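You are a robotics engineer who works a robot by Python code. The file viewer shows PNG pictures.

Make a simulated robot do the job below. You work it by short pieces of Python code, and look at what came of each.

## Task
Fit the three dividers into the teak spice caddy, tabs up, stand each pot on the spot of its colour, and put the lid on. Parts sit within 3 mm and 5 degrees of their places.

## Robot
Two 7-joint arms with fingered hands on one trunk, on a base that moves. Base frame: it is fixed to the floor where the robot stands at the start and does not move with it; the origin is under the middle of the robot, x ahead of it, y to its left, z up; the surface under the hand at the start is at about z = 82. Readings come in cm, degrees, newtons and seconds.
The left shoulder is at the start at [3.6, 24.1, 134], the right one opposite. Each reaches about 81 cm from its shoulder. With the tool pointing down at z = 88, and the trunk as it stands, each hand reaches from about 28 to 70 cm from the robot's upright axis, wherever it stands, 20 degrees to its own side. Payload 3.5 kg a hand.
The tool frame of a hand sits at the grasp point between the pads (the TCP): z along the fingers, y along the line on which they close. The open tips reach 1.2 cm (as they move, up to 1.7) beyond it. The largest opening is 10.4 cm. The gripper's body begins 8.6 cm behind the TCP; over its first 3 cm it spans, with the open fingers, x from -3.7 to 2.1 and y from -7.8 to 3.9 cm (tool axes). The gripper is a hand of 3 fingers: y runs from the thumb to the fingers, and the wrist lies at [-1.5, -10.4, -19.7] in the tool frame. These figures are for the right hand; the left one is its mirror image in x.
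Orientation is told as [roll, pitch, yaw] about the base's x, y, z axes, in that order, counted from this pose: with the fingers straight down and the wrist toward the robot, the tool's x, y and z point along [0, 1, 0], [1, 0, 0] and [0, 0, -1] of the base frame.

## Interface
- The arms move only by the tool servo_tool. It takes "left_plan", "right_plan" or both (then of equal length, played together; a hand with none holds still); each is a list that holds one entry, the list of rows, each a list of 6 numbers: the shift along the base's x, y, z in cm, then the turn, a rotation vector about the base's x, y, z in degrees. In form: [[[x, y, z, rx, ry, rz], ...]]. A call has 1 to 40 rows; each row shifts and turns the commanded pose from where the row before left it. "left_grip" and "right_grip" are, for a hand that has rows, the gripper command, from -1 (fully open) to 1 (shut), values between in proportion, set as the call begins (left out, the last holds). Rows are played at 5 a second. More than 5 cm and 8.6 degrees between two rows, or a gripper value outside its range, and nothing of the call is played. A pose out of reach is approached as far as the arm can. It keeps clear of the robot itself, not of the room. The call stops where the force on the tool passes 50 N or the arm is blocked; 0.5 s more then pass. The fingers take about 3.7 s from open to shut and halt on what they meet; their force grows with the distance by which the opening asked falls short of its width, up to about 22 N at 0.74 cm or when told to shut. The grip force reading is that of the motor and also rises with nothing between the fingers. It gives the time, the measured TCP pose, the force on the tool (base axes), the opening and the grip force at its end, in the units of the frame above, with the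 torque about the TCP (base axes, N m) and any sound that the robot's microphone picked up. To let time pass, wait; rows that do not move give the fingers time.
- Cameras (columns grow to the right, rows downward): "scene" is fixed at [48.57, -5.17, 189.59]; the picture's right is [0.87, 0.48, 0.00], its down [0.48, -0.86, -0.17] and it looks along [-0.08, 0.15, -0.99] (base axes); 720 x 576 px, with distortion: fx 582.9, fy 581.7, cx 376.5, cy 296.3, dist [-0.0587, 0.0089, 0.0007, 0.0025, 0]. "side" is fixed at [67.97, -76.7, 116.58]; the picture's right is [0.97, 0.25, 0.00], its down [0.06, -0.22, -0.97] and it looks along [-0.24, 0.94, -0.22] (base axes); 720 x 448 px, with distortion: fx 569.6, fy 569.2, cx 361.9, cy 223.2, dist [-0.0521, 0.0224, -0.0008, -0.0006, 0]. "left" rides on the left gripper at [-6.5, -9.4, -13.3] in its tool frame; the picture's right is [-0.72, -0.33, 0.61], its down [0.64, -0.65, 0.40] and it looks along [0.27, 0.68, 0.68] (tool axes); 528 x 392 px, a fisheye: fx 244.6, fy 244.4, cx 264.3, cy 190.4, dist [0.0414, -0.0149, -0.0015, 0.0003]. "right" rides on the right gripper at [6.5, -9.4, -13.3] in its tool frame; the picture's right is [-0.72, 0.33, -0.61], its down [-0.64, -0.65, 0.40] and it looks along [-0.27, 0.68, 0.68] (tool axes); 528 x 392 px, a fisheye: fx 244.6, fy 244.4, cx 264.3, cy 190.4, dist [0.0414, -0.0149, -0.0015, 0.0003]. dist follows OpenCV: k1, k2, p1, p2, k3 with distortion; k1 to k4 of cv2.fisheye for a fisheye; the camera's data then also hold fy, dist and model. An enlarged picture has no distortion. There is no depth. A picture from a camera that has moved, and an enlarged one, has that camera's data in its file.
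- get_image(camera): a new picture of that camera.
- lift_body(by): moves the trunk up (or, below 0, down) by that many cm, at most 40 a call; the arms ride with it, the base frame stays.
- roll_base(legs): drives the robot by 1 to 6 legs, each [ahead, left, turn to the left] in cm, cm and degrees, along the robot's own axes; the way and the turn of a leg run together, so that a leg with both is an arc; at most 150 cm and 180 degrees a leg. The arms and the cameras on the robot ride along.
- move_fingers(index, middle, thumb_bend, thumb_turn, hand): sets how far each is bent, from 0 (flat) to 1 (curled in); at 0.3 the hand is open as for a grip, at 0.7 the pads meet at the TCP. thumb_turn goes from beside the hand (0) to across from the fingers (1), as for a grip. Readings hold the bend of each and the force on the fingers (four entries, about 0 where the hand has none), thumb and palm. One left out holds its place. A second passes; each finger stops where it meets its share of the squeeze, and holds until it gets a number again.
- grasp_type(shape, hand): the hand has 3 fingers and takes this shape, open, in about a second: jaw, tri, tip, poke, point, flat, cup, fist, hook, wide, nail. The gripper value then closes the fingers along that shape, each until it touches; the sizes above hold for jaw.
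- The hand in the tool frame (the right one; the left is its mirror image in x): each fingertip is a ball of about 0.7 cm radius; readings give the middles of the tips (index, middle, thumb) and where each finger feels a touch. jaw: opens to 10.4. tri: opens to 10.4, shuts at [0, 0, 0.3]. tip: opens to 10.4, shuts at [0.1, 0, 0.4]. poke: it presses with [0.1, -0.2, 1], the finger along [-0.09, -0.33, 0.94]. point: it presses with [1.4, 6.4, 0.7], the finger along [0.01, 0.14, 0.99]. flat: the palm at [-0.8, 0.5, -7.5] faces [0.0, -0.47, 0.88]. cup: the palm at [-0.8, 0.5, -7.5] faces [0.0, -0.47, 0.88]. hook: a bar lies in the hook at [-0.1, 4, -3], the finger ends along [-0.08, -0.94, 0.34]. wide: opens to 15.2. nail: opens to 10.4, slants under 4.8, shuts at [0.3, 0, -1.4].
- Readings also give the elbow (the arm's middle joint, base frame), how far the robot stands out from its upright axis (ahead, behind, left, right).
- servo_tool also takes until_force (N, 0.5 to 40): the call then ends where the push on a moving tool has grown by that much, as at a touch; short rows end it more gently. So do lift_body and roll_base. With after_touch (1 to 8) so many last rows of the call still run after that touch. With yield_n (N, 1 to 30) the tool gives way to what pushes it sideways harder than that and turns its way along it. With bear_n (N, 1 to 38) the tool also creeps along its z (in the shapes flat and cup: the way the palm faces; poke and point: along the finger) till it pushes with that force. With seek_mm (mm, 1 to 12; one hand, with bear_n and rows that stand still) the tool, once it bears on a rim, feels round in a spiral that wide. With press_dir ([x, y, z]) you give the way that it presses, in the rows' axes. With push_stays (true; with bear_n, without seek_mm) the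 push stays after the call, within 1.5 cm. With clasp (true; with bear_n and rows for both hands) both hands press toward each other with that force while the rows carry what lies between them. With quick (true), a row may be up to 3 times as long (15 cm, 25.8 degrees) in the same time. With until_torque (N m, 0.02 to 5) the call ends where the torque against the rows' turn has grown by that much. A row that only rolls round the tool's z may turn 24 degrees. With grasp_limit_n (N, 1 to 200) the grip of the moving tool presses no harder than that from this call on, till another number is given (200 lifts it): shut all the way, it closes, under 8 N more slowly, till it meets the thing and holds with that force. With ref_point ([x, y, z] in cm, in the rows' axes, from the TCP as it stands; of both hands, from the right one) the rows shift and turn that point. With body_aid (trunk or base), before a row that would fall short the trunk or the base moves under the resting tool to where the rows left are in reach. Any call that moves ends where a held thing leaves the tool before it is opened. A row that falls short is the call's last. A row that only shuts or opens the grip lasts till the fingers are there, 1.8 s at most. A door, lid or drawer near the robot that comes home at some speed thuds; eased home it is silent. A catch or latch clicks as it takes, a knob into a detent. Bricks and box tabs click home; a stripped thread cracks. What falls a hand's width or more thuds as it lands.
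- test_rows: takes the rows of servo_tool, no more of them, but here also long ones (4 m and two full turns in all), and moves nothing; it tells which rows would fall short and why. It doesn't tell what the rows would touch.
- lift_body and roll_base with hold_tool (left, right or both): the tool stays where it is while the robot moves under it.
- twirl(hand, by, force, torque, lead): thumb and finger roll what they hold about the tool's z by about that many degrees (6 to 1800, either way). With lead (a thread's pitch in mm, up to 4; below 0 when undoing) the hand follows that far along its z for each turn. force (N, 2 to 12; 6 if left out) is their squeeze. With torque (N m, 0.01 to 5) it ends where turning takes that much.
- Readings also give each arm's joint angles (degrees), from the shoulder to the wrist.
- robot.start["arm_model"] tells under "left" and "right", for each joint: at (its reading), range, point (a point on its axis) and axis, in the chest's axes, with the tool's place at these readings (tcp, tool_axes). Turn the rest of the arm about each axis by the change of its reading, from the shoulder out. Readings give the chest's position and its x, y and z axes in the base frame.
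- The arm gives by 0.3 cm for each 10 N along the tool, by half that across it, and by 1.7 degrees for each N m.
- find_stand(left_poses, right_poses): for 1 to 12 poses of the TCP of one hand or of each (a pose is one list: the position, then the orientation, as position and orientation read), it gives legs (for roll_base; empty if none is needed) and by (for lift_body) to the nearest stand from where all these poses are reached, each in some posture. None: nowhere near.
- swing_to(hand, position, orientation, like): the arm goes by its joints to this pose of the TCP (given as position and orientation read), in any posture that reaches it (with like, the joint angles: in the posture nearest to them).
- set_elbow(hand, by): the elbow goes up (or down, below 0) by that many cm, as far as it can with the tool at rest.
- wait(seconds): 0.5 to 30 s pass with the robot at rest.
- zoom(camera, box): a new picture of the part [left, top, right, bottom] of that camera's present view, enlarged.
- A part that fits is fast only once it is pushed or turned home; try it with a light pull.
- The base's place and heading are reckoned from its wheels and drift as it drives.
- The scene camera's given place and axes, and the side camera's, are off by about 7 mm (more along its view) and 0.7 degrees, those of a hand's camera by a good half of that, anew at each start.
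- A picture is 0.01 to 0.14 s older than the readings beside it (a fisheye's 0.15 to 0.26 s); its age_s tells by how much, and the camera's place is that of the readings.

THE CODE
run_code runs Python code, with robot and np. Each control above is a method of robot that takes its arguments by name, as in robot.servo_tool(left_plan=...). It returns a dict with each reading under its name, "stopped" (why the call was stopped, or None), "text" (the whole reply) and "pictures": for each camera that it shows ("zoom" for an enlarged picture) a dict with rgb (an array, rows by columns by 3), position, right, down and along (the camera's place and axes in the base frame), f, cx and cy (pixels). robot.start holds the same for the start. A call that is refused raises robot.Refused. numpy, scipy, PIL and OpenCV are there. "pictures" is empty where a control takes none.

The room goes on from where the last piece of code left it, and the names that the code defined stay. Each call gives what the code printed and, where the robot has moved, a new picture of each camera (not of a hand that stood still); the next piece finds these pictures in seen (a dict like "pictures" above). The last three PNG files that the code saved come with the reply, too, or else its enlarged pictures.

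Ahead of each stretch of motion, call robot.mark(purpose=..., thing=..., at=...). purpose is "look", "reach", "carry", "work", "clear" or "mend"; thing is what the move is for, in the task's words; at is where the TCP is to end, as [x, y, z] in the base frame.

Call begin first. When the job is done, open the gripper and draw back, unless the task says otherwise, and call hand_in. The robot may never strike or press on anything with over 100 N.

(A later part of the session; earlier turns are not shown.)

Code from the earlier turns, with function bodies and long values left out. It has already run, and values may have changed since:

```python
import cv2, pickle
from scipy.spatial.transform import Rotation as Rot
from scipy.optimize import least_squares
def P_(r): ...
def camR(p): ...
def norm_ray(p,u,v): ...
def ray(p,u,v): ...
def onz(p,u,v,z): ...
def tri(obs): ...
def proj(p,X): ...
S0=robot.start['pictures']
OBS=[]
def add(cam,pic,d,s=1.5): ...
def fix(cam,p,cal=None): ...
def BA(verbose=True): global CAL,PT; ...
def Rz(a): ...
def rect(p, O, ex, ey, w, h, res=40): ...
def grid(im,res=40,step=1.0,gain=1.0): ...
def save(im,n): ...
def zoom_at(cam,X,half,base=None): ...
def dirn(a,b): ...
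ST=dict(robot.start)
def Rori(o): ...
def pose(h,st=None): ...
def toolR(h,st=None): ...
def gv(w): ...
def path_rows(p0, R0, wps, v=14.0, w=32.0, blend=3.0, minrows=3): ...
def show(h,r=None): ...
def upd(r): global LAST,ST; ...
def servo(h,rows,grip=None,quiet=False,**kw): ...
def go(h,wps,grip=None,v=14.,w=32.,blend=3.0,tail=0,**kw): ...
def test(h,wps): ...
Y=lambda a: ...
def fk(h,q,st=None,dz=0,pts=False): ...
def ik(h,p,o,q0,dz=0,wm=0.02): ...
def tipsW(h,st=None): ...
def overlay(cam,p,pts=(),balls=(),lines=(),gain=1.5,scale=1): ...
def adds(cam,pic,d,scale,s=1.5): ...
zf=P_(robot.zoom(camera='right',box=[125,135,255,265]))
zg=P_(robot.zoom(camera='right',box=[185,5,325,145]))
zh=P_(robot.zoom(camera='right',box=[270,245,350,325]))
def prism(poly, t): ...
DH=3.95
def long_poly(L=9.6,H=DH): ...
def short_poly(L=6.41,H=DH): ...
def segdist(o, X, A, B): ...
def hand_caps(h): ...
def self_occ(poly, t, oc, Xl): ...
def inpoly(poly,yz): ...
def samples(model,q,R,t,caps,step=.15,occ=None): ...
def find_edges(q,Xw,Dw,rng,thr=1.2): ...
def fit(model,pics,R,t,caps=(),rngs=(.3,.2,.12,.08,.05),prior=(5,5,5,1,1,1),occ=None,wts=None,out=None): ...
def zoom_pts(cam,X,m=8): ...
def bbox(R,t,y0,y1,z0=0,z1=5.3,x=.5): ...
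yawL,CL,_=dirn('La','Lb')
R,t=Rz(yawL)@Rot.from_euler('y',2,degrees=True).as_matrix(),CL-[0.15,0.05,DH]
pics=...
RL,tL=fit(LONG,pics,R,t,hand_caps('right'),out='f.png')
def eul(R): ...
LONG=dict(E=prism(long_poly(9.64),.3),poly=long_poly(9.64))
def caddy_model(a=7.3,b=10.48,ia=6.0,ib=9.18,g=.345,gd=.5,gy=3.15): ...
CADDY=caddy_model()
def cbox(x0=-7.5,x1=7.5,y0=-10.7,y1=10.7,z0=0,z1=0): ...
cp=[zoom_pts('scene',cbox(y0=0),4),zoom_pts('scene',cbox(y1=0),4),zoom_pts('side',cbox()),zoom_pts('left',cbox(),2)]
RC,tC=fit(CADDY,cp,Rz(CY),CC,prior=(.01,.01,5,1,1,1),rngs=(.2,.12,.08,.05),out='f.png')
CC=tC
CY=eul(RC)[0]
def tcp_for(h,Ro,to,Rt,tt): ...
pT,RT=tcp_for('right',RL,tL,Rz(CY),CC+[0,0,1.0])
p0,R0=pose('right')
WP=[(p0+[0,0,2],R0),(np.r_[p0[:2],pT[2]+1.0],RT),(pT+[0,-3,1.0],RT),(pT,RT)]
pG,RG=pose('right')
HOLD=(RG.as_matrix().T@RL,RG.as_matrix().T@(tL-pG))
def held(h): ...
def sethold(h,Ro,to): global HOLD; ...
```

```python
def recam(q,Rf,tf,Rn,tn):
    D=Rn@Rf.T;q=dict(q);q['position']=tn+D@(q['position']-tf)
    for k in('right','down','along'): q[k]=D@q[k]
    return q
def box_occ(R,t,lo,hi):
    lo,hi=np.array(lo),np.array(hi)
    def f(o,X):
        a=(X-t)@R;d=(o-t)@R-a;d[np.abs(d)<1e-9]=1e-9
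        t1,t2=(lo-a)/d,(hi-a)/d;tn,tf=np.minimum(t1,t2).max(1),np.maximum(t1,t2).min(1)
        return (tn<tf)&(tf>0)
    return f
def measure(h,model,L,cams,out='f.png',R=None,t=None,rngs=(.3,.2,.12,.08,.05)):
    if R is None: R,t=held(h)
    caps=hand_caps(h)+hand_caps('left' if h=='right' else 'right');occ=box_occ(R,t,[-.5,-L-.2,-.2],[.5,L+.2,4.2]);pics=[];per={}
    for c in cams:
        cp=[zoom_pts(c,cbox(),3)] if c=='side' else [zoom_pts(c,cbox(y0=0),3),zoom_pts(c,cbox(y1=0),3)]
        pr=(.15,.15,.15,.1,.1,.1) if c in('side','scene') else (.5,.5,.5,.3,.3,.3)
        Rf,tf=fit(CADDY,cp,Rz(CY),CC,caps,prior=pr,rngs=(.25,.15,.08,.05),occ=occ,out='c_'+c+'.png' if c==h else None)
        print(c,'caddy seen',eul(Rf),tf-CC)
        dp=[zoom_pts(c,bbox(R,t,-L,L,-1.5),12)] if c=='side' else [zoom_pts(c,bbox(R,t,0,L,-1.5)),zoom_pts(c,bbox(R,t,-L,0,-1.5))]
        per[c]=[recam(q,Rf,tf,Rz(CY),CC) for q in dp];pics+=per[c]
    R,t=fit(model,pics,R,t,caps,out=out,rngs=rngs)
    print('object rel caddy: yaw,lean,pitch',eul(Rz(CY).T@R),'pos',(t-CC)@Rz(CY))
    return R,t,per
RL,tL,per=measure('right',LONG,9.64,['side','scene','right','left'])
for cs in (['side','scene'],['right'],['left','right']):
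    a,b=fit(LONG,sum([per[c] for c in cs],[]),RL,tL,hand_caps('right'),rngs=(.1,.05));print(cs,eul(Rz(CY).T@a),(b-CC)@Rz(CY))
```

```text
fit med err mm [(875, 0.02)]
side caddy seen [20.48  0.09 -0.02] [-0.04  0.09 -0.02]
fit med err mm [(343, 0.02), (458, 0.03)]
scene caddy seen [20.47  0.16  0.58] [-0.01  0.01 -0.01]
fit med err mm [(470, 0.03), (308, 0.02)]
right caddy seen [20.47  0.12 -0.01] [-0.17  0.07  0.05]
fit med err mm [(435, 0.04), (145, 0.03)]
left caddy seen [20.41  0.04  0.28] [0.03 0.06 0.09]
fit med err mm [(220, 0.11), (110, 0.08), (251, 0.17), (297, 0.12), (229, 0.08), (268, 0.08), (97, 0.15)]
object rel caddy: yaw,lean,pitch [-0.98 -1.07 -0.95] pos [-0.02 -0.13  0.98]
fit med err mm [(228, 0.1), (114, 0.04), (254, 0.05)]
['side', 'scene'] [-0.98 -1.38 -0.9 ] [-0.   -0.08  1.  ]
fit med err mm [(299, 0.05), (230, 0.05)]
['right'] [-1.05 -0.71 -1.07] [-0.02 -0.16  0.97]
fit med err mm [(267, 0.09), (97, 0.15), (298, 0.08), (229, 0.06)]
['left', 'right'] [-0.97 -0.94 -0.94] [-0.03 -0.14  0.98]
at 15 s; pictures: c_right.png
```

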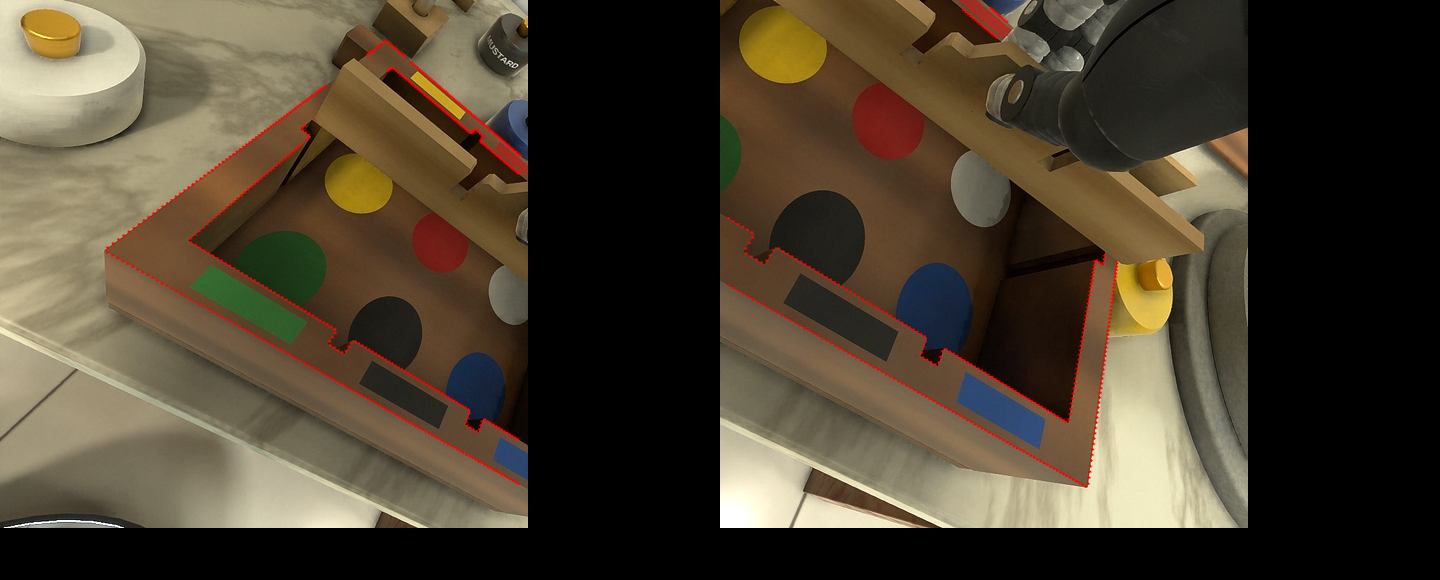

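```python
import io,contextlib
def quiet(f,*a,**k):
    b=io.StringIO()
    with contextlib.redirect_stdout(b): r=f(*a,**k)
    return r,b.getvalue()
def measure(h,model,L,cams,out='f.png',R=None,t=None,rngs=(.3,.2,.12,.08,.05)):
    if R is None: R,t=held(h)
    caps=hand_caps(h)+hand_caps('left' if h=='right' else 'right');occ=box_occ(R,t,[-.5,-L-.2,-.2],[.5,L+.2,4.2]);pics=[];per={}
    for c in cams:
        cp=[zoom_pts(c,cbox(),3)] if c=='side' else [zoom_pts(c,cbox(y0=0),3),zoom_pts(c,cbox(y1=0),3)]
        pr={'side':(.01,.1,.01,.1,.005,.1),'scene':(.0005,.0005,.1,.1,.1,.002)}.get(c,(.5,.5,.5,.3,.3,.3))
        (Rf,tf),s=quiet(fit,CADDY,cp,Rz(CY),CC,caps,prior=pr,rngs=(.25,.15,.08,.05),occ=occ)
        print(c,'caddy seen',eul(Rf),tf-CC,s.strip())
        dp=[zoom_pts(c,bbox(R,t,-L,L,-1.5),12)] if c=='side' else [zoom_pts(c,bbox(R,t,0,L,-1.5)),zoom_pts(c,bbox(R,t,-L,0,-1.5))]
        per[c]=[recam(q,Rf,tf,Rz(CY),CC) for q in dp];pics+=per[c]
    R,t=fit(model,pics,R,t,caps,out=out,rngs=rngs)
    print('object rel caddy: yaw,lean,pitch',eul(Rz(CY).T@R),'pos',(t-CC)@Rz(CY))
    return R,t,per
# make priors non-robust by weighting data residuals by hand
def fit(model,pics,R,t,caps=(),rngs=(.3,.2,.12,.08,.05),prior=(5,5,5,1,1,1),occ=None,wts=None,out=None):
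    R0,t0=R.copy(),np.array(t,float);x=np.zeros(6)
    PR=lambda x:(R0@Rot.from_rotvec(x[:3],degrees=True).as_matrix(),t0+R0@x[3:])
    for rng in rngs:
        R,t=PR(x);M=[];c=max(1,rng/.06)
        for k,q in enumerate(pics):
            X,D=(model['fn'] if 'fn' in model else samples)(model,q,R,t,caps,occ=occ)
            if len(X)==0: continue
            e,n,ok,ppc=find_edges(q,X@R.T+t,D@R.T,rng)
            if ok.sum(): M.append((q,X[ok],e[ok],n[ok],ppc[ok]/(wts[k] if wts else 1)))
        def res(x):
            R,t=PR(x);r=np.concatenate([((proj(q,X@R.T+t)-e)*n).sum(1)/ppc/.02 for q,X,e,n,ppc in M])
            return np.r_[np.sign(r)*c*np.sqrt(np.log1p((r/c)**2)),x/np.array(prior)]
        s=least_squares(res,x);x=s.x
    R,t=PR(x)
    print('fit med err mm',[(len(X),round(float(np.median(np.abs(((proj(q,X@R.T+t)-e)*n).sum(1)/ppc))*10),2)) for q,X,e,n,ppc in M],'cost',round(2*s.cost/len(s.fun),3))
    if out:
        ims=[]
        for q,X,e,n,ppc in M:
            im=np.clip(q['rgb']*1.6,0,255).astype(np.uint8)
            for uv in proj(q,X@R.T+t): cv2.circle(im,tuple(int(a*16) for a in uv),10,(255,0,0),-1,cv2.LINE_AA,4)
            ims.append(cv2.copyMakeBorder(im,0,580-im.shape[0],0,720-im.shape[1],cv2.BORDER_CONSTANT))
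        ims=ims[:6]
        if len(ims)%2: ims.append(ims[0]*0)
        save(np.vstack([np.hstack(ims[i:i+2]) for i in range(0,len(ims),2)]),out)
    return R,t
RL,tL,per=measure('right',LONG,9.64,['side','scene','right','left'],R=RL,t=tL,rngs=(.1,.06))
allp=sum(per.values(),[])
for L,H,th in [(9.64,3.95,.3),(9.6,3.95,.3),(9.62,3.95,.3),(9.62,3.9,.3),(9.62,4.0,.3),(9.62,3.85,.3),(9.62,3.95,.31),(9.62,3.95,.29)]:
    m=dict(E=prism(long_poly(L,H),th),poly=long_poly(L,H))
    (a,b),s=quiet(fit,m,allp,RL,tL,hand_caps('right'),rngs=(.1,.07));print(L,H,th,eul(Rz(CY).T@a),(b-CC)@Rz(CY),s.split('cost')[1].strip())
```

```text
side caddy seen [20.46  0.1  -0.02] [-0.02  0.01  0.  ] fit med err mm [(881, 0.04)] cost 0.105
scene caddy seen [20.48 -0.    0.  ] [-0.01  0.01  0.  ] fit med err mm [(342, 0.13), (461, 0.05)] cost 0.356
right caddy seen [20.47  0.12 -0.01] [-0.17  0.07  0.05] fit med err mm [(475, 0.03), (306, 0.02)] cost 0.064
left caddy seen [20.41  0.01  0.26] [0.03 0.06 0.09] fit med err mm [(438, 0.04), (148, 0.03)] cost 0.128
fit med err mm [(217, 0.14), (112, 0.12), (254, 0.15), (299, 0.09), (222, 0.1), (266, 0.1), (87, 0.14)] cost 0.456
object rel caddy: yaw,lean,pitch [-0.97 -1.02 -0.88] pos [-0.02 -0.14  0.97]
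9.64 3.95 0.3 [-0.97 -1.03 -0.88] [-0.02 -0.14  0.97] 0.528
9.6 3.95 0.3 [-0.97 -1.02 -0.88] [-0.02 -0.13  0.97] 0.527
9.62 3.95 0.3 [-0.97 -1.02 -0.9 ] [-0.02 -0.13  0.97] 0.511
9.62 3.9 0.3 [-0.98 -0.86 -0.75] [-0.03 -0.12  0.99] 0.622
9.62 4.0 0.3 [-0.97 -1.21 -0.99] [-0.01 -0.14  0.94] 0.477
9.62 3.85 0.3 [-0.98 -0.72 -0.57] [-0.04 -0.11  1.02] 0.711
9.62 3.95 0.31 [-0.98 -1.08 -0.94] [-0.01 -0.14  0.98] 0.45
9.62 3.95 0.29 [-0.98 -0.89 -0.89] [-0.03 -0.14  0.97] 0.718
at 15 s; pictures: f.png
```

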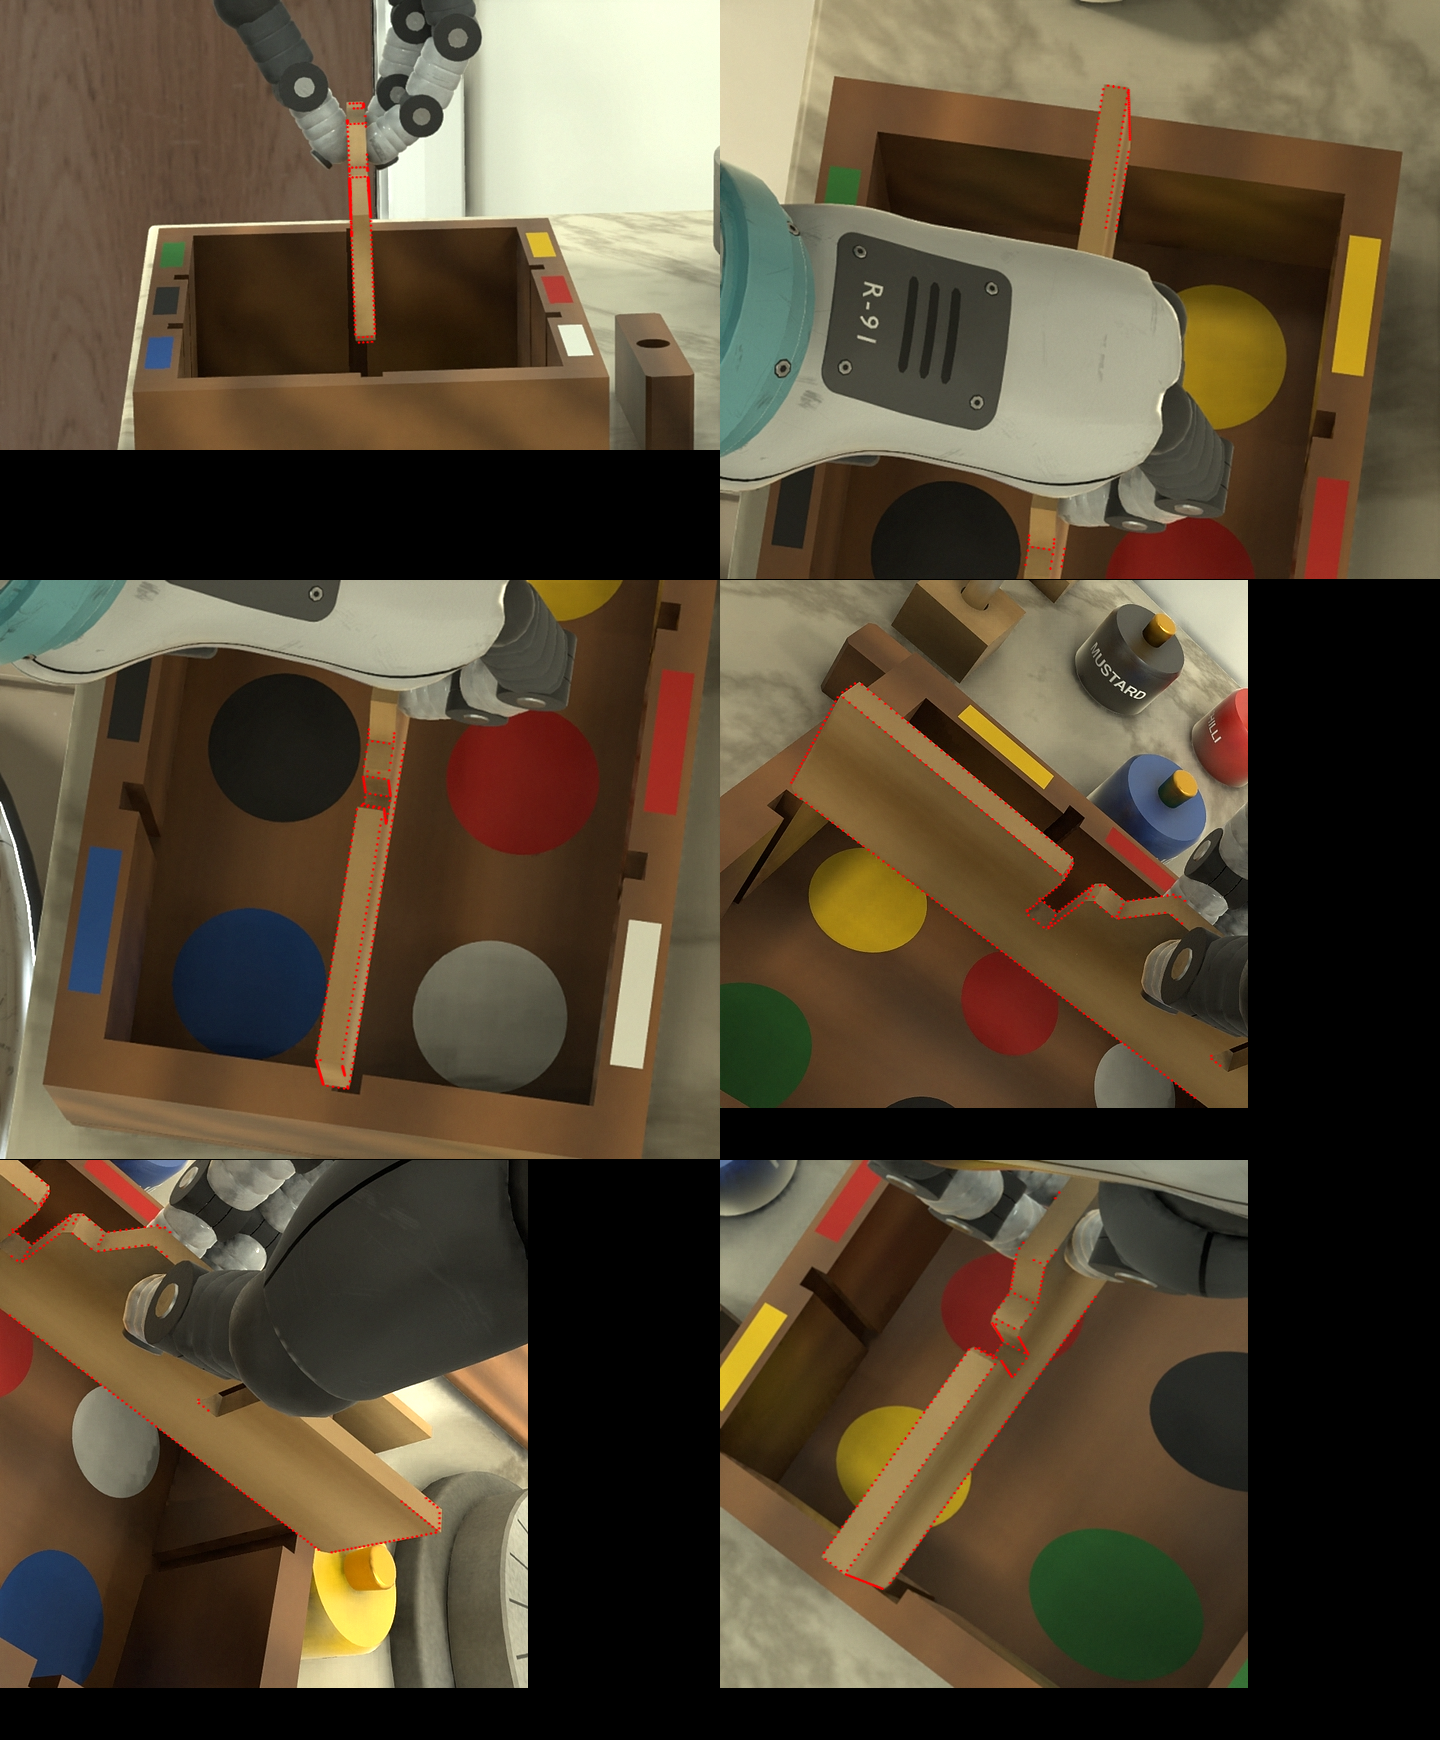

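```python
DH=4.0
LONG=dict(E=prism(long_poly(9.62,DH),.305),poly=long_poly(9.62,DH));SHORT=dict(E=prism(short_poly(6.43,DH),.305),poly=short_poly(6.43,DH))
RL,tL=fit(LONG,allp,RL,tL,hand_caps('right'),rngs=(.1,.07));sethold('right',RL,tL)
pT,RT=tcp_for('right',RL,tL,Rz(CY),CC+[0,0,.3]);print(pT,RT.as_euler('xyz',degrees=True))
r=go('right',[(pT,RT)],v=2,tail=1)
RL,tL,per=measure('right',LONG,9.62,['side','scene','right','left'],rngs=(.2,.12,.08,.05),out=None);sethold('right',RL,tL)
save(per['side'][0]['rgb'],'a.png')
```

```text
fit med err mm [(233, 0.08), (114, 0.1), (262, 0.1), (304, 0.05), (227, 0.06), (272, 0.08), (90, 0.11)] cost 0.436
[36.22 15.53 94.96] [ 1.04 -5.39 21.68]
right t 16.2 stop None | pos [36.43, 15.55, 94.84] ori [1.1, -5.5, 21.6] F [-0.6, 1.0, -0.1] T [0.03, -0.03, 0.05] gap 0.22 gf 22.3
   tips [[0.45, 0.66, 0.36], [-0.99, 0.74, 0.32], [0.06, -0.81, 0.27]] ff [13.0, 6.6, 0.0, 0.1, 19.9, 0.0] q [45.7, -5.1, -86.3, 90.3, 3.5, -80.6, 70.8] elbow [24.1, -18.61, 112.4]
    right_touch [[0.39, 0.26, 0.32], [-1.07, 0.21, 0.23], [-0.09, -0.34, 0.32]]
    right joints allow a turn about the tool's z of [20.0, -130.0]
side caddy seen [20.46  0.1  -0.02] [-0.02  0.01  0.  ] fit med err mm [(870, 0.04)] cost 0.1
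scene caddy seen [20.48 -0.    0.  ] [-0.01  0.01  0.  ] fit med err mm [(331, 0.15), (445, 0.06)] cost 0.364
right caddy seen [20.3   0.16 -0.07] [-0.01 -0.04 -0.02] fit med err mm [(475, 0.03), (299, 0.03)] cost 0.091
left caddy seen [20.41  0.01  0.28] [0.01 0.08 0.05] fit med err mm [(440, 0.04), (148, 0.03)] cost 0.145
fit med err mm [(337, 0.26), (55, 0.26), (251, 0.22), (305, 0.04), (213, 0.05), (275, 0.1), (89, 0.17)] cost 0.604
object rel caddy: yaw,lean,pitch [ 0.22 -0.16  0.44] pos [0.1  0.09 0.23]
at 16 s; pictures: scene, right, side, a.png
```

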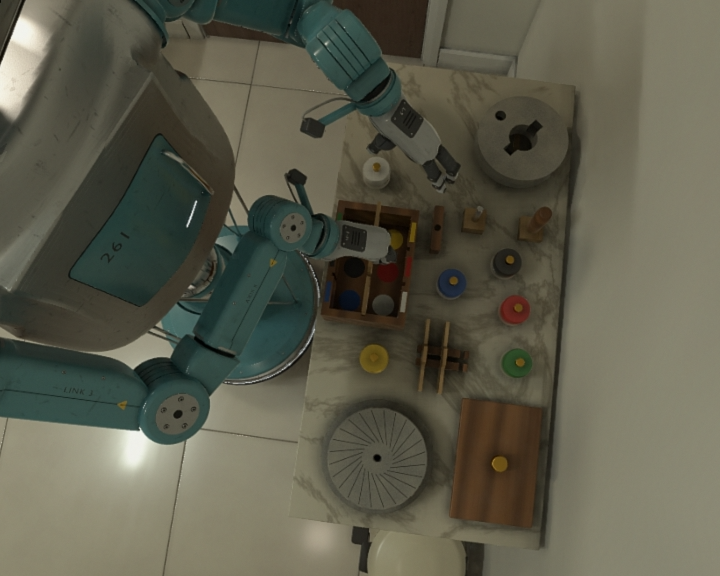

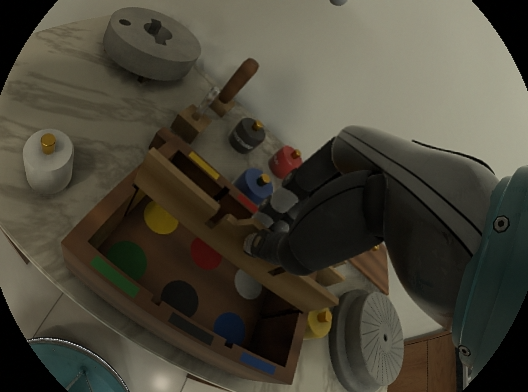

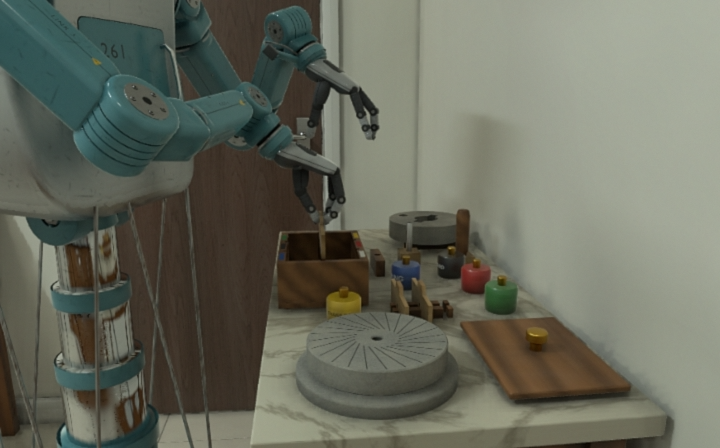

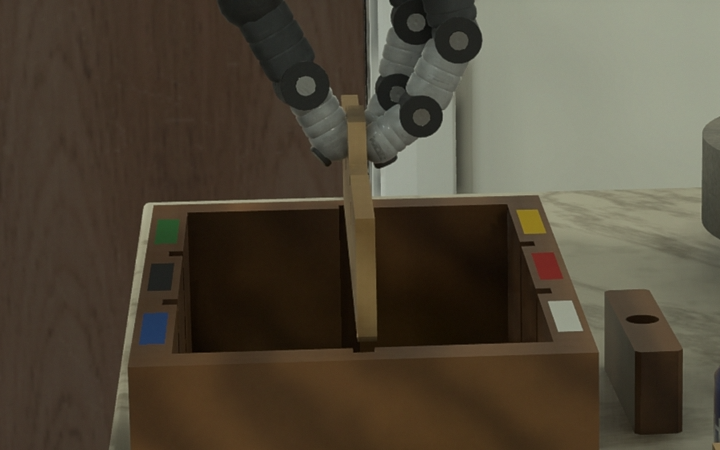

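```python
RL,tL,per=measure('right',LONG,9.62,['side','scene','right','left'],rngs=(.15,.1,.08,.05),out=None);sethold('right',RL,tL)
for cs in (['side','scene'],['right'],['left','right']):
    a,b=fit(LONG,sum([per[c] for c in cs],[]),RL,tL,hand_caps('right'),rngs=(.1,.05));print(cs,eul(Rz(CY).T@a),(b-CC)@Rz(CY))
r=robot.get_image(camera='right');print(r['text'])
```

```text
side caddy seen [20.46  0.1  -0.02] [-0.02  0.01  0.  ] fit med err mm [(863, 0.04)] cost 0.102
scene caddy seen [20.48 -0.    0.  ] [-0.01  0.01  0.  ] fit med err mm [(331, 0.15), (445, 0.05)] cost 0.362
right caddy seen [20.3   0.16 -0.07] [-0.01 -0.04 -0.02] fit med err mm [(469, 0.03), (299, 0.03)] cost 0.089
left caddy seen [20.41  0.05  0.31] [0.01 0.08 0.05] fit med err mm [(436, 0.04), (144, 0.03)] cost 0.143
fit med err mm [(364, 0.27), (47, 0.16), (249, 0.22), (309, 0.06), (212, 0.05), (280, 0.15), (106, 0.15)] cost 0.684
object rel caddy: yaw,lean,pitch [ 0.29 -0.19  0.53] pos [0.09 0.1  0.24]
fit med err mm [(274, 0.07), (98, 0.09), (254, 0.07)] cost 0.476
['side', 'scene'] [-0.08  0.1  -0.11] [0.13 0.08 0.05]
fit med err mm [(308, 0.02), (217, 0.05)] cost 0.217
['right'] [ 0.01 -0.21  0.11] [0.06 0.08 0.3 ]
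fit med err mm [(282, 0.06), (105, 0.13), (311, 0.04), (240, 0.04)] cost 0.269
['left', 'right'] [-0.11 -0.2  -0.11] [0.04 0.08 0.33]
taken
at 16 s; pictures: 157_zoom.png, 159_zoom.png, 161_zoom.png
```

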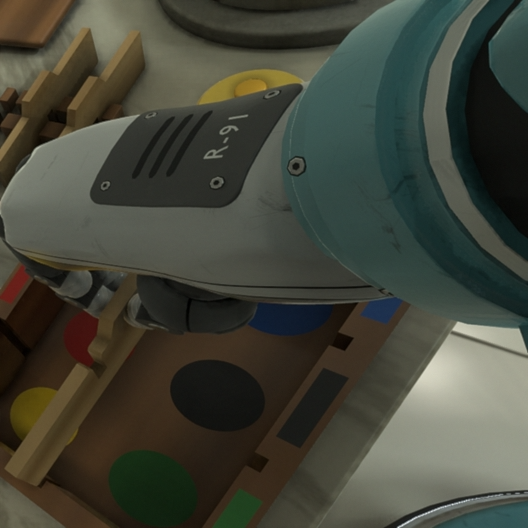

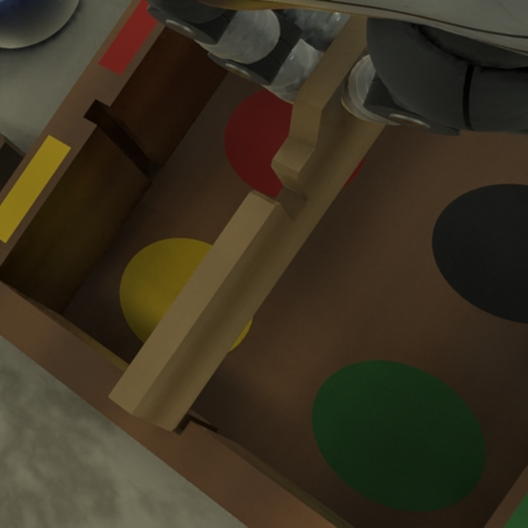

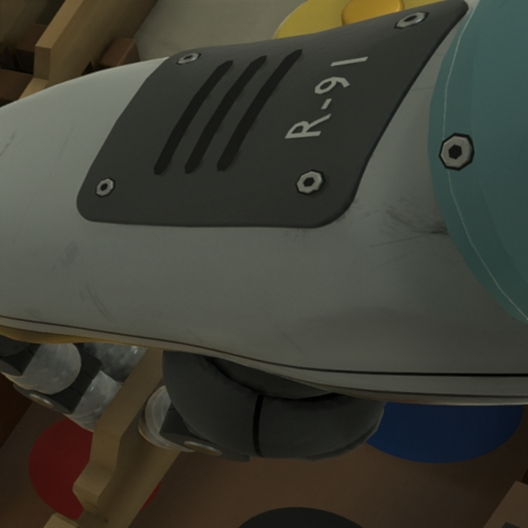

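```python
r=upd(robot.wait(seconds=0.5));show('right')
RL,tL,per=measure('right',LONG,9.62,['side','scene','right','left'],R=Rz(CY),t=CC+Rz(CY)@[.09,.08,.3],rngs=(.15,.1,.08,.05),out=None);sethold('right',RL,tL)
for cs in (['side','scene'],['right'],['left','right']):
    a,b=fit(LONG,sum([per[c] for c in cs],[]),RL,tL,hand_caps('right'),rngs=(.1,.05));print(cs,eul(Rz(CY).T@a),(b-CC)@Rz(CY))
save(per['side'][0]['rgb'],'a.png')
```

```text
right t 16.7 stop None | pos [36.42, 15.55, 94.87] ori [1.1, -5.5, 21.6] F [-0.2, 0.8, 0.5] T [-0.01, 0.05, -0.01] gap 0.22 gf 22.7
   tips [[0.45, 0.66, 0.36], [-0.99, 0.74, 0.32], [0.06, -0.81, 0.27]] ff [13.1, 6.6, 0.0, 0.1, 19.7, 0.0] q [45.7, -5.1, -86.2, 90.4, 3.5, -80.6, 70.8] elbow [24.1, -18.61, 112.4]
    right_mean force [-0.13, 0.04, -0.35]
    right_touch [[0.36, 0.27, 0.3], [-1.06, 0.23, 0.33], [-0.05, -0.37, 0.34]]
side caddy seen [20.46  0.1  -0.02] [-0.02  0.01  0.  ] fit med err mm [(871, 0.04)] cost 0.102
scene caddy seen [20.48 -0.    0.  ] [-0.01  0.01  0.  ] fit med err mm [(329, 0.14), (446, 0.06)] cost 0.362
right caddy seen [20.29  0.16 -0.05] [-0.11 -0.05  0.07] fit med err mm [(473, 0.03), (297, 0.03)] cost 0.093
left caddy seen [20.41  0.05  0.31] [0.01 0.06 0.05] fit med err mm [(435, 0.04), (144, 0.03)] cost 0.137
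fit med err mm [(145, 0.1), (98, 0.18), (253, 0.1), (306, 0.06), (231, 0.06), (281, 0.12), (107, 0.14)] cost 0.395
object rel caddy: yaw,lean,pitch [-0.05 -0.15 -0.08] pos [0.15 0.07 0.23]
fit med err mm [(146, 0.13), (110, 0.05), (256, 0.04)] cost 0.408
['side', 'scene'] [-0.1  -0.03 -0.1 ] [0.15 0.07 0.26]
fit med err mm [(306, 0.03), (234, 0.04)] cost 0.171
['right'] [-0.12 -0.28 -0.11] [0.14 0.06 0.26]
fit med err mm [(282, 0.07), (105, 0.13), (306, 0.03), (232, 0.04)] cost 0.281
['left', 'right'] [-0.11 -0.21 -0.12] [0.13 0.07 0.26]
at 17 s; pictures: scene, side, a.png
```

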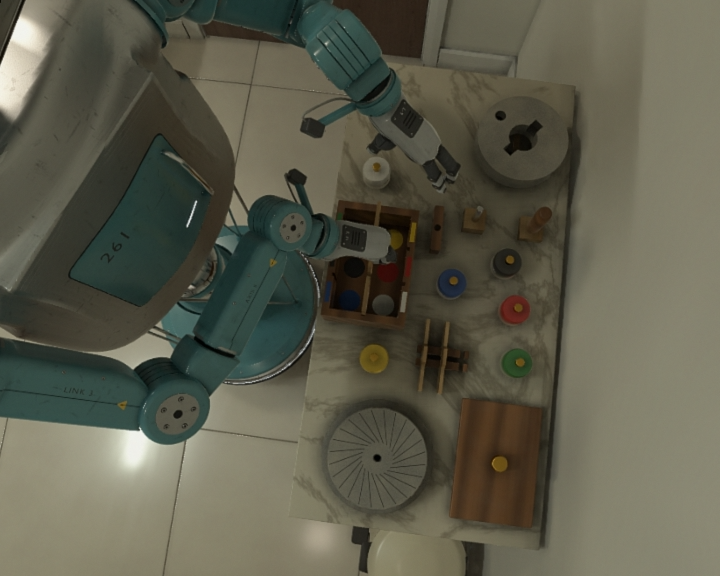

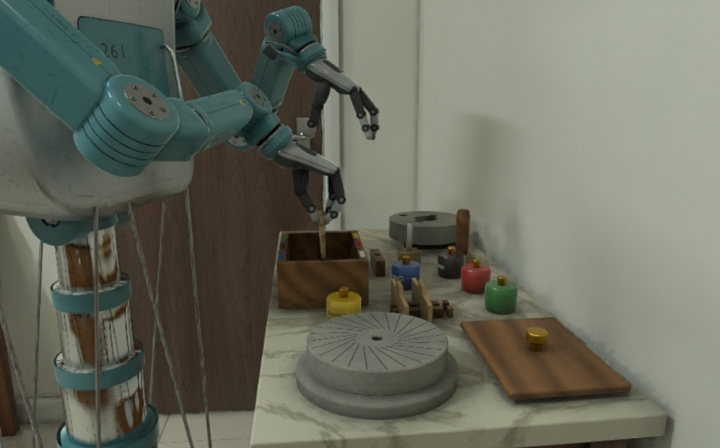

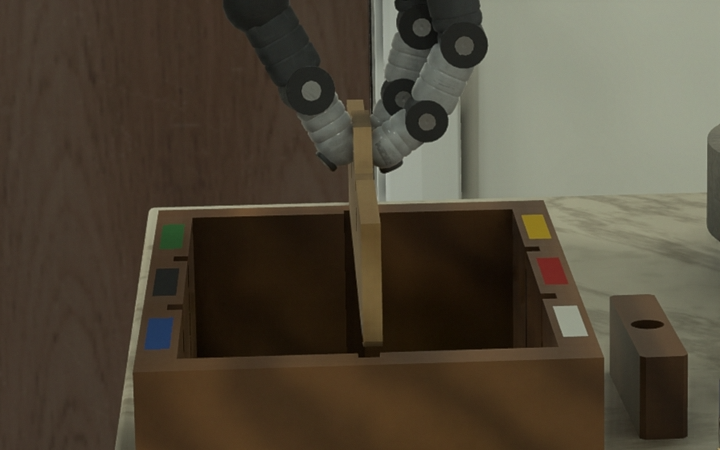

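```python
def nudge(h,d,rot=(0,0,0),n=3,tail=3,**kw):
    row=[float(x) for x in np.r_[Rz(CY)@np.array(d,float),Rz(CY)@np.array(rot,float)]/n]
    return servo(h,[row]*n+[[0.]*6]*tail,**kw)
r=nudge('right',[-.13,-.07,-.14],[0.1,0.1,.1])
RL,tL,per=measure('right',LONG,9.62,['side','scene','right','left'],R=Rz(CY),t=CC+Rz(CY)@[0,0,.12],rngs=(.2,.15,.1,.08,.05),out=None);sethold('right',RL,tL)
for cs in (['side','scene'],['left','right']):
    a,b=fit(LONG,sum([per[c] for c in cs],[]),RL,tL,hand_caps('right'),rngs=(.1,.05));print(cs,eul(Rz(CY).T@a),(b-CC)@Rz(CY))
save(per['side'][0]['rgb'],'a.png')
```

```text
right t 18.0 stop None | pos [36.23, 15.46, 94.71] ori [1.4, -5.2, 21.5] F [0.6, 0.4, -0.2] T [-0.01, -0.03, -0.03] gap 0.22 gf 21.9
   tips [[0.45, 0.66, 0.36], [-0.99, 0.74, 0.32], [0.06, -0.81, 0.27]] ff [13.0, 6.6, 0.0, 0.1, 19.8, 0.0] q [45.5, -4.7, -86.1, 90.6, 3.8, -80.4, 70.8] elbow [24.27, -18.59, 112.15]
    right_mean force [0.09, -0.14, -0.31]
    right_touch [[0.39, 0.31, 0.29], [-1.03, 0.25, 0.27], [-0.16, -0.29, 0.27]]
    right joints allow a turn about the tool's z of [20.0, -130.0]
side caddy seen [20.46  0.1  -0.02] [-0.02  0.01  0.  ] fit med err mm [(863, 0.04)] cost 0.099
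scene caddy seen [20.48 -0.    0.  ] [-0.01  0.01  0.  ] fit med err mm [(335, 0.13), (446, 0.05)] cost 0.361
right caddy seen [20.4   0.01 -0.29] [-0.11 -0.01  0.09] fit med err mm [(474, 0.03), (291, 0.02)] cost 0.089
left caddy seen [20.41  0.05  0.32] [0.01 0.06 0.05] fit med err mm [(440, 0.03), (147, 0.03)] cost 0.145
fit med err mm [(258, 0.05), (93, 0.37), (249, 0.1), (302, 0.07), (221, 0.1), (271, 0.21), (100, 0.19)] cost 0.514
object rel caddy: yaw,lean,pitch [0.   0.31 0.55] pos [-0.02  0.03  0.05]
fit med err mm [(256, 0.06), (107, 0.1), (254, 0.05)] cost 0.455
['side', 'scene'] [-0.1   0.43  0.02] [-0.   -0.   -0.05]
fit med err mm [(274, 0.08), (102, 0.15), (303, 0.04), (228, 0.03)] cost 0.334
['left', 'right'] [-0.12  0.32  0.32] [-0.05  0.02  0.11]
at 18 s; pictures: scene, side, a.png
```

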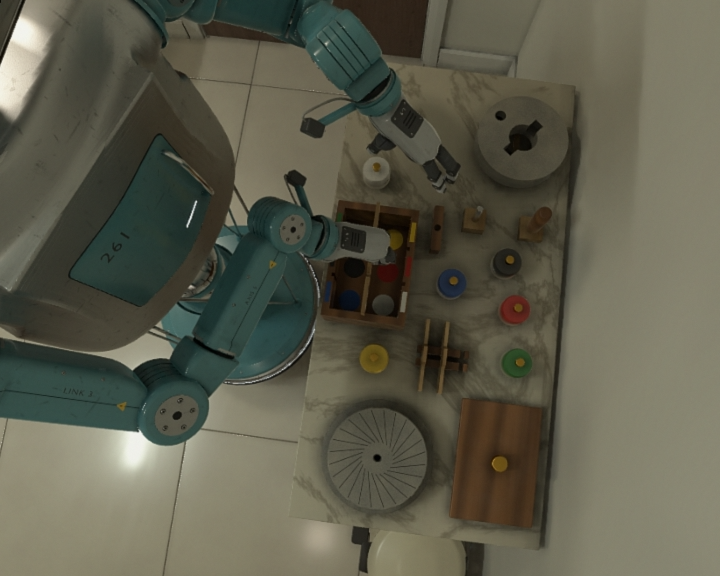

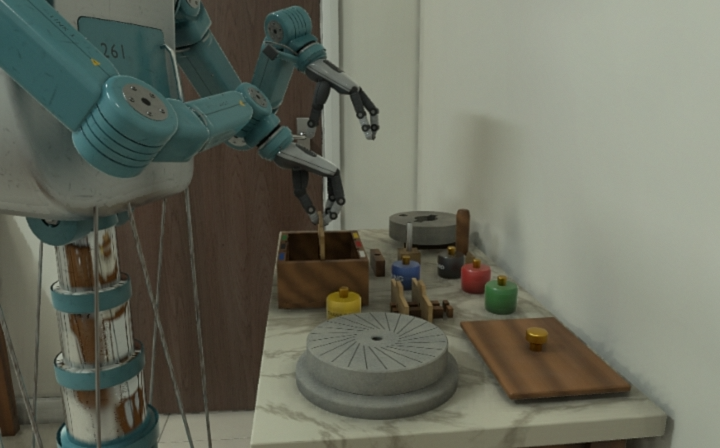

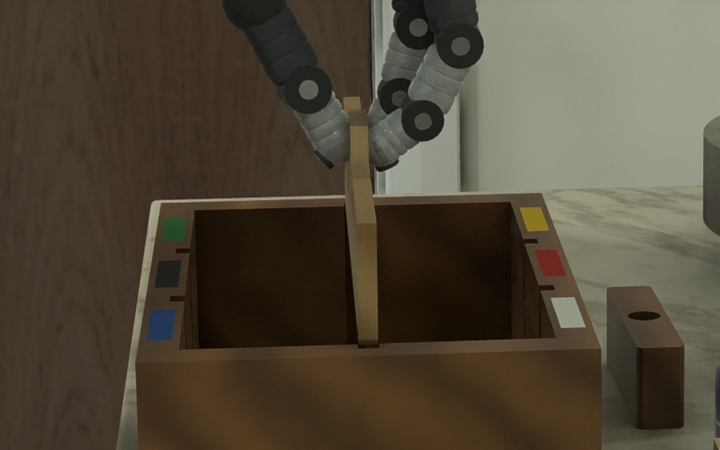

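```python
def dz(l): return [[0,0,float(x),0,0,0] for x in l]
r=servo('right',dz([-.08]*7+[-.15,-.22]+[-.3]*17+[-.2,-.15]+[-.1]*6),until_force=3)
print(r['text'][:300])
save(zoom_pts('side',cbox(z1=5),4)['rgb'],'a.png')
```

```text
right t 25.6 stop stopped in row 34 (right hand): the force on the tool changed by as much as was asked; the commanded pose now lies on the row's line, as far along as the tool got | pos [36.22, 15.54, 87.91] ori [1.4, -5.2, 21.5] F [0.6, -0.5, 0.0] T [-0.04, -0.02, 0.0] gap 0.22 gf 21.9
   tips [[0.45, 0.66, 0.36], [-0.99, 0.74, 0.32], [0.06, -0.81, 0.27]] ff [13.3, 6.7, 0.0, 0.0, 19.9, 0.0] q [41.2, -5.6, -89.8, 79.2, -1.2, -69.7, 74.3] elbow [22.22, -18.36, 110.64]
    right_touch [[0.34, 0.35, 0.34], [-0.98, 0.19, 0.34], [0.01, -0.44, 0.27]]
    right joints allow a turn about the tool's z of [10.0, -60.0]
    stopped in row 34 (right hand) the force on the tool changed by as much as was asked; the commanded pose now lies on the row's line, as far along as the tool got
time_s: 25.6
left_position: [36.53, 26.8, 108.66]
left_orientation: [0.1, 0.1, 0.0]
left_wrist_force: [0.0, 0.3, -0.2]
left_wrist_torque: [0.01, 0.01, 0.01]
left_finger_gap: 10.39
left_finger_force: 0.0
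left_shape: jaw
left_bend: [0.3, 0.3, 0.3, 0.97]
left_finger forces: [0.0, 0.0, 0.2, 0.1, 0.0, 0.
at 26 s; pictures: scene, right, side, a.png
```

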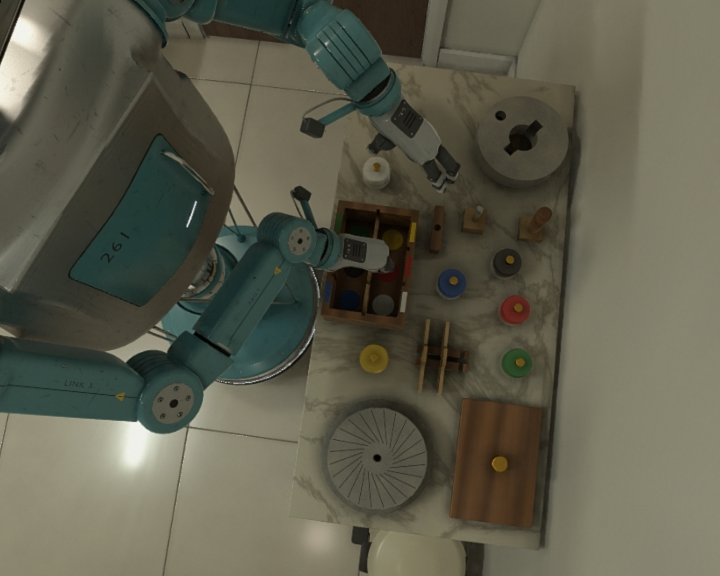

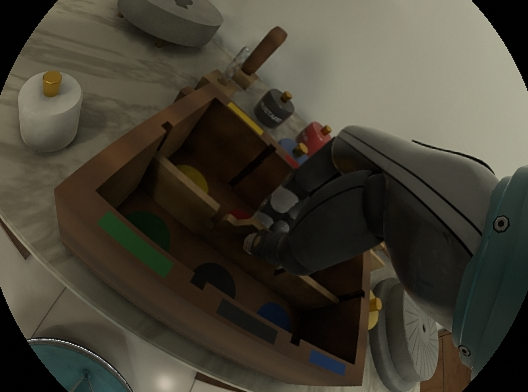

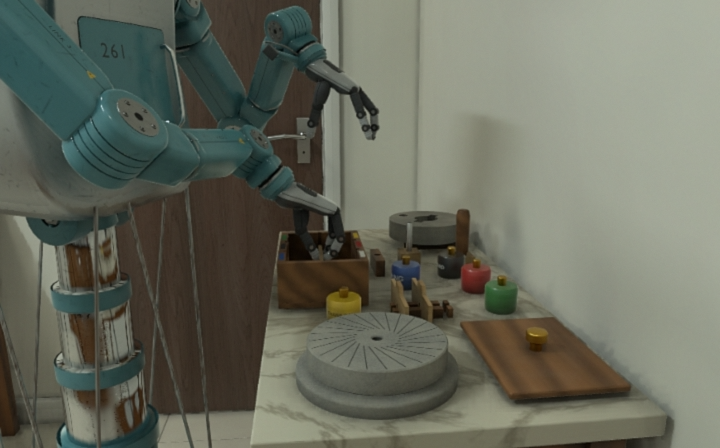

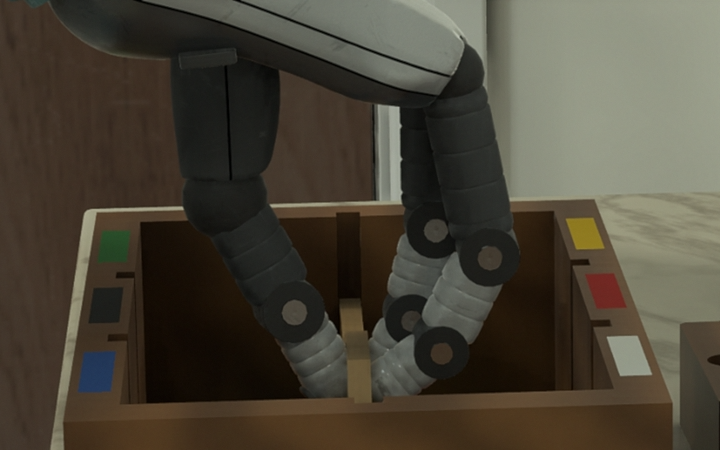

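```python
def wall_occ(o,X):
    a=(X-CC)@Rz(CY);c=(o-CC)@Rz(CY)
    s=(0-a[:,2])/(c[2]-a[:,2]);h=a+s[:,None]*(c-a)
    return (a[:,2]<0)&((np.abs(h[:,0])>5.9)|(np.abs(h[:,1])>9.08)|(np.abs(a[:,0])>5.95)|(np.abs(a[:,1])>9.13))
def cad_pics(c,Xs,occ=None):
    caps=hand_caps('left')+hand_caps('right')
    cp=[zoom_pts(c,cbox(),3)] if c=='side' else [zoom_pts(c,cbox(y0=0),3),zoom_pts(c,cbox(y1=0),3)]
    pr={'side':(.01,.1,.01,.1,.005,.1),'scene':(.0005,.0005,.1,.1,.1,.002)}.get(c,(.5,.5,.5,.3,.3,.3))
    (Rf,tf),s=quiet(fit,CADDY,cp,Rz(CY),CC,caps,prior=pr,rngs=(.25,.15,.08,.05),occ=occ)
    print(c,'caddy seen',eul(Rf),tf-CC,s.strip())
    return [recam(zoom_pts(c,X),Rf,tf,Rz(CY),CC) for X in Xs]
R,t=held('right');print((t-CC)@Rz(CY))
R=Rz(CY);t=np.r_[CC[:2],t[2]]
pp=sum([cad_pics(c,[bbox(R,t,0,9.6),bbox(R,t,-9.6,0)]) for c in('right','scene','left')],[])
R,t=fit(LONG,pp[:5],R,t,hand_caps('right'),occ=wall_occ,out='f.png');print(eul(Rz(CY).T@R),(t-CC)@Rz(CY))
def circle_model(r,z=0,n=40):
    up=np.array([0,0,1.]);a=np.linspace(0,2*np.pi,n*3,endpoint=False)
    def fn(model,q,R,t,caps,occ=None):
        X=np.c_[r*np.cos(a),r*np.sin(a),a*0+z];D=np.c_[-np.sin(a),np.cos(a),a*0];Xw=X@R.T+t
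        uv=proj(q,Xw);H,W=q['rgb'].shape[:2];ok=(uv[:,0]>8)&(uv[:,0]<W-8)&(uv[:,1]>8)&(uv[:,1]<H-8)
        for A,B,rr in caps: ok&=segdist(q['position'],Xw,A,B)>rr
        if occ is not None: ok&=~occ(q['position'],Xw)
        return X[ok],D[ok]
    return dict(fn=fn)
for xy in [(-3.15,6.3),(3.15,6.3)]:
    a,b=fit(circle_model(2.0),[pp[0],pp[2],pp[4]],Rz(CY),CC+Rz(CY)@[*xy,-6.55],hand_caps('right'),occ=wall_occ,prior=(1e-3,1e-3,1e-3,1,1,1));print('spot',(b-CC)@Rz(CY))
```

```text
[ 0.    0.11 -6.75]
right caddy seen [20.38  0.17  0.06] [-0.15 -0.13 -0.05] fit med err mm [(483, 0.04), (191, 0.02)] cost 0.15
scene caddy seen [20.48 -0.    0.  ] [-0.01  0.01  0.  ] fit med err mm [(370, 0.13), (423, 0.07)] cost 0.385
left caddy seen [20.36  0.06 -0.15] [-0.01  0.06  0.11] fit med err mm [(419, 0.06), (258, 0.06)] cost 0.209
fit med err mm [(255, 0.05), (158, 0.04), (70, 0.06), (176, 0.05), (235, 0.07)] cost 0.256
[-0.18 -0.15  0.06] [-0.01  0.04 -6.58]
fit med err mm [(55, 0.17), (55, 0.03), (120, 0.08)] cost 0.22
spot [-3.16  6.34 -6.55]
fit med err mm [(78, 0.19), (72, 0.01), (119, 0.04)] cost 0.296
spot [ 3.14  6.34 -6.55]
at 26 s; pictures: f.png
```

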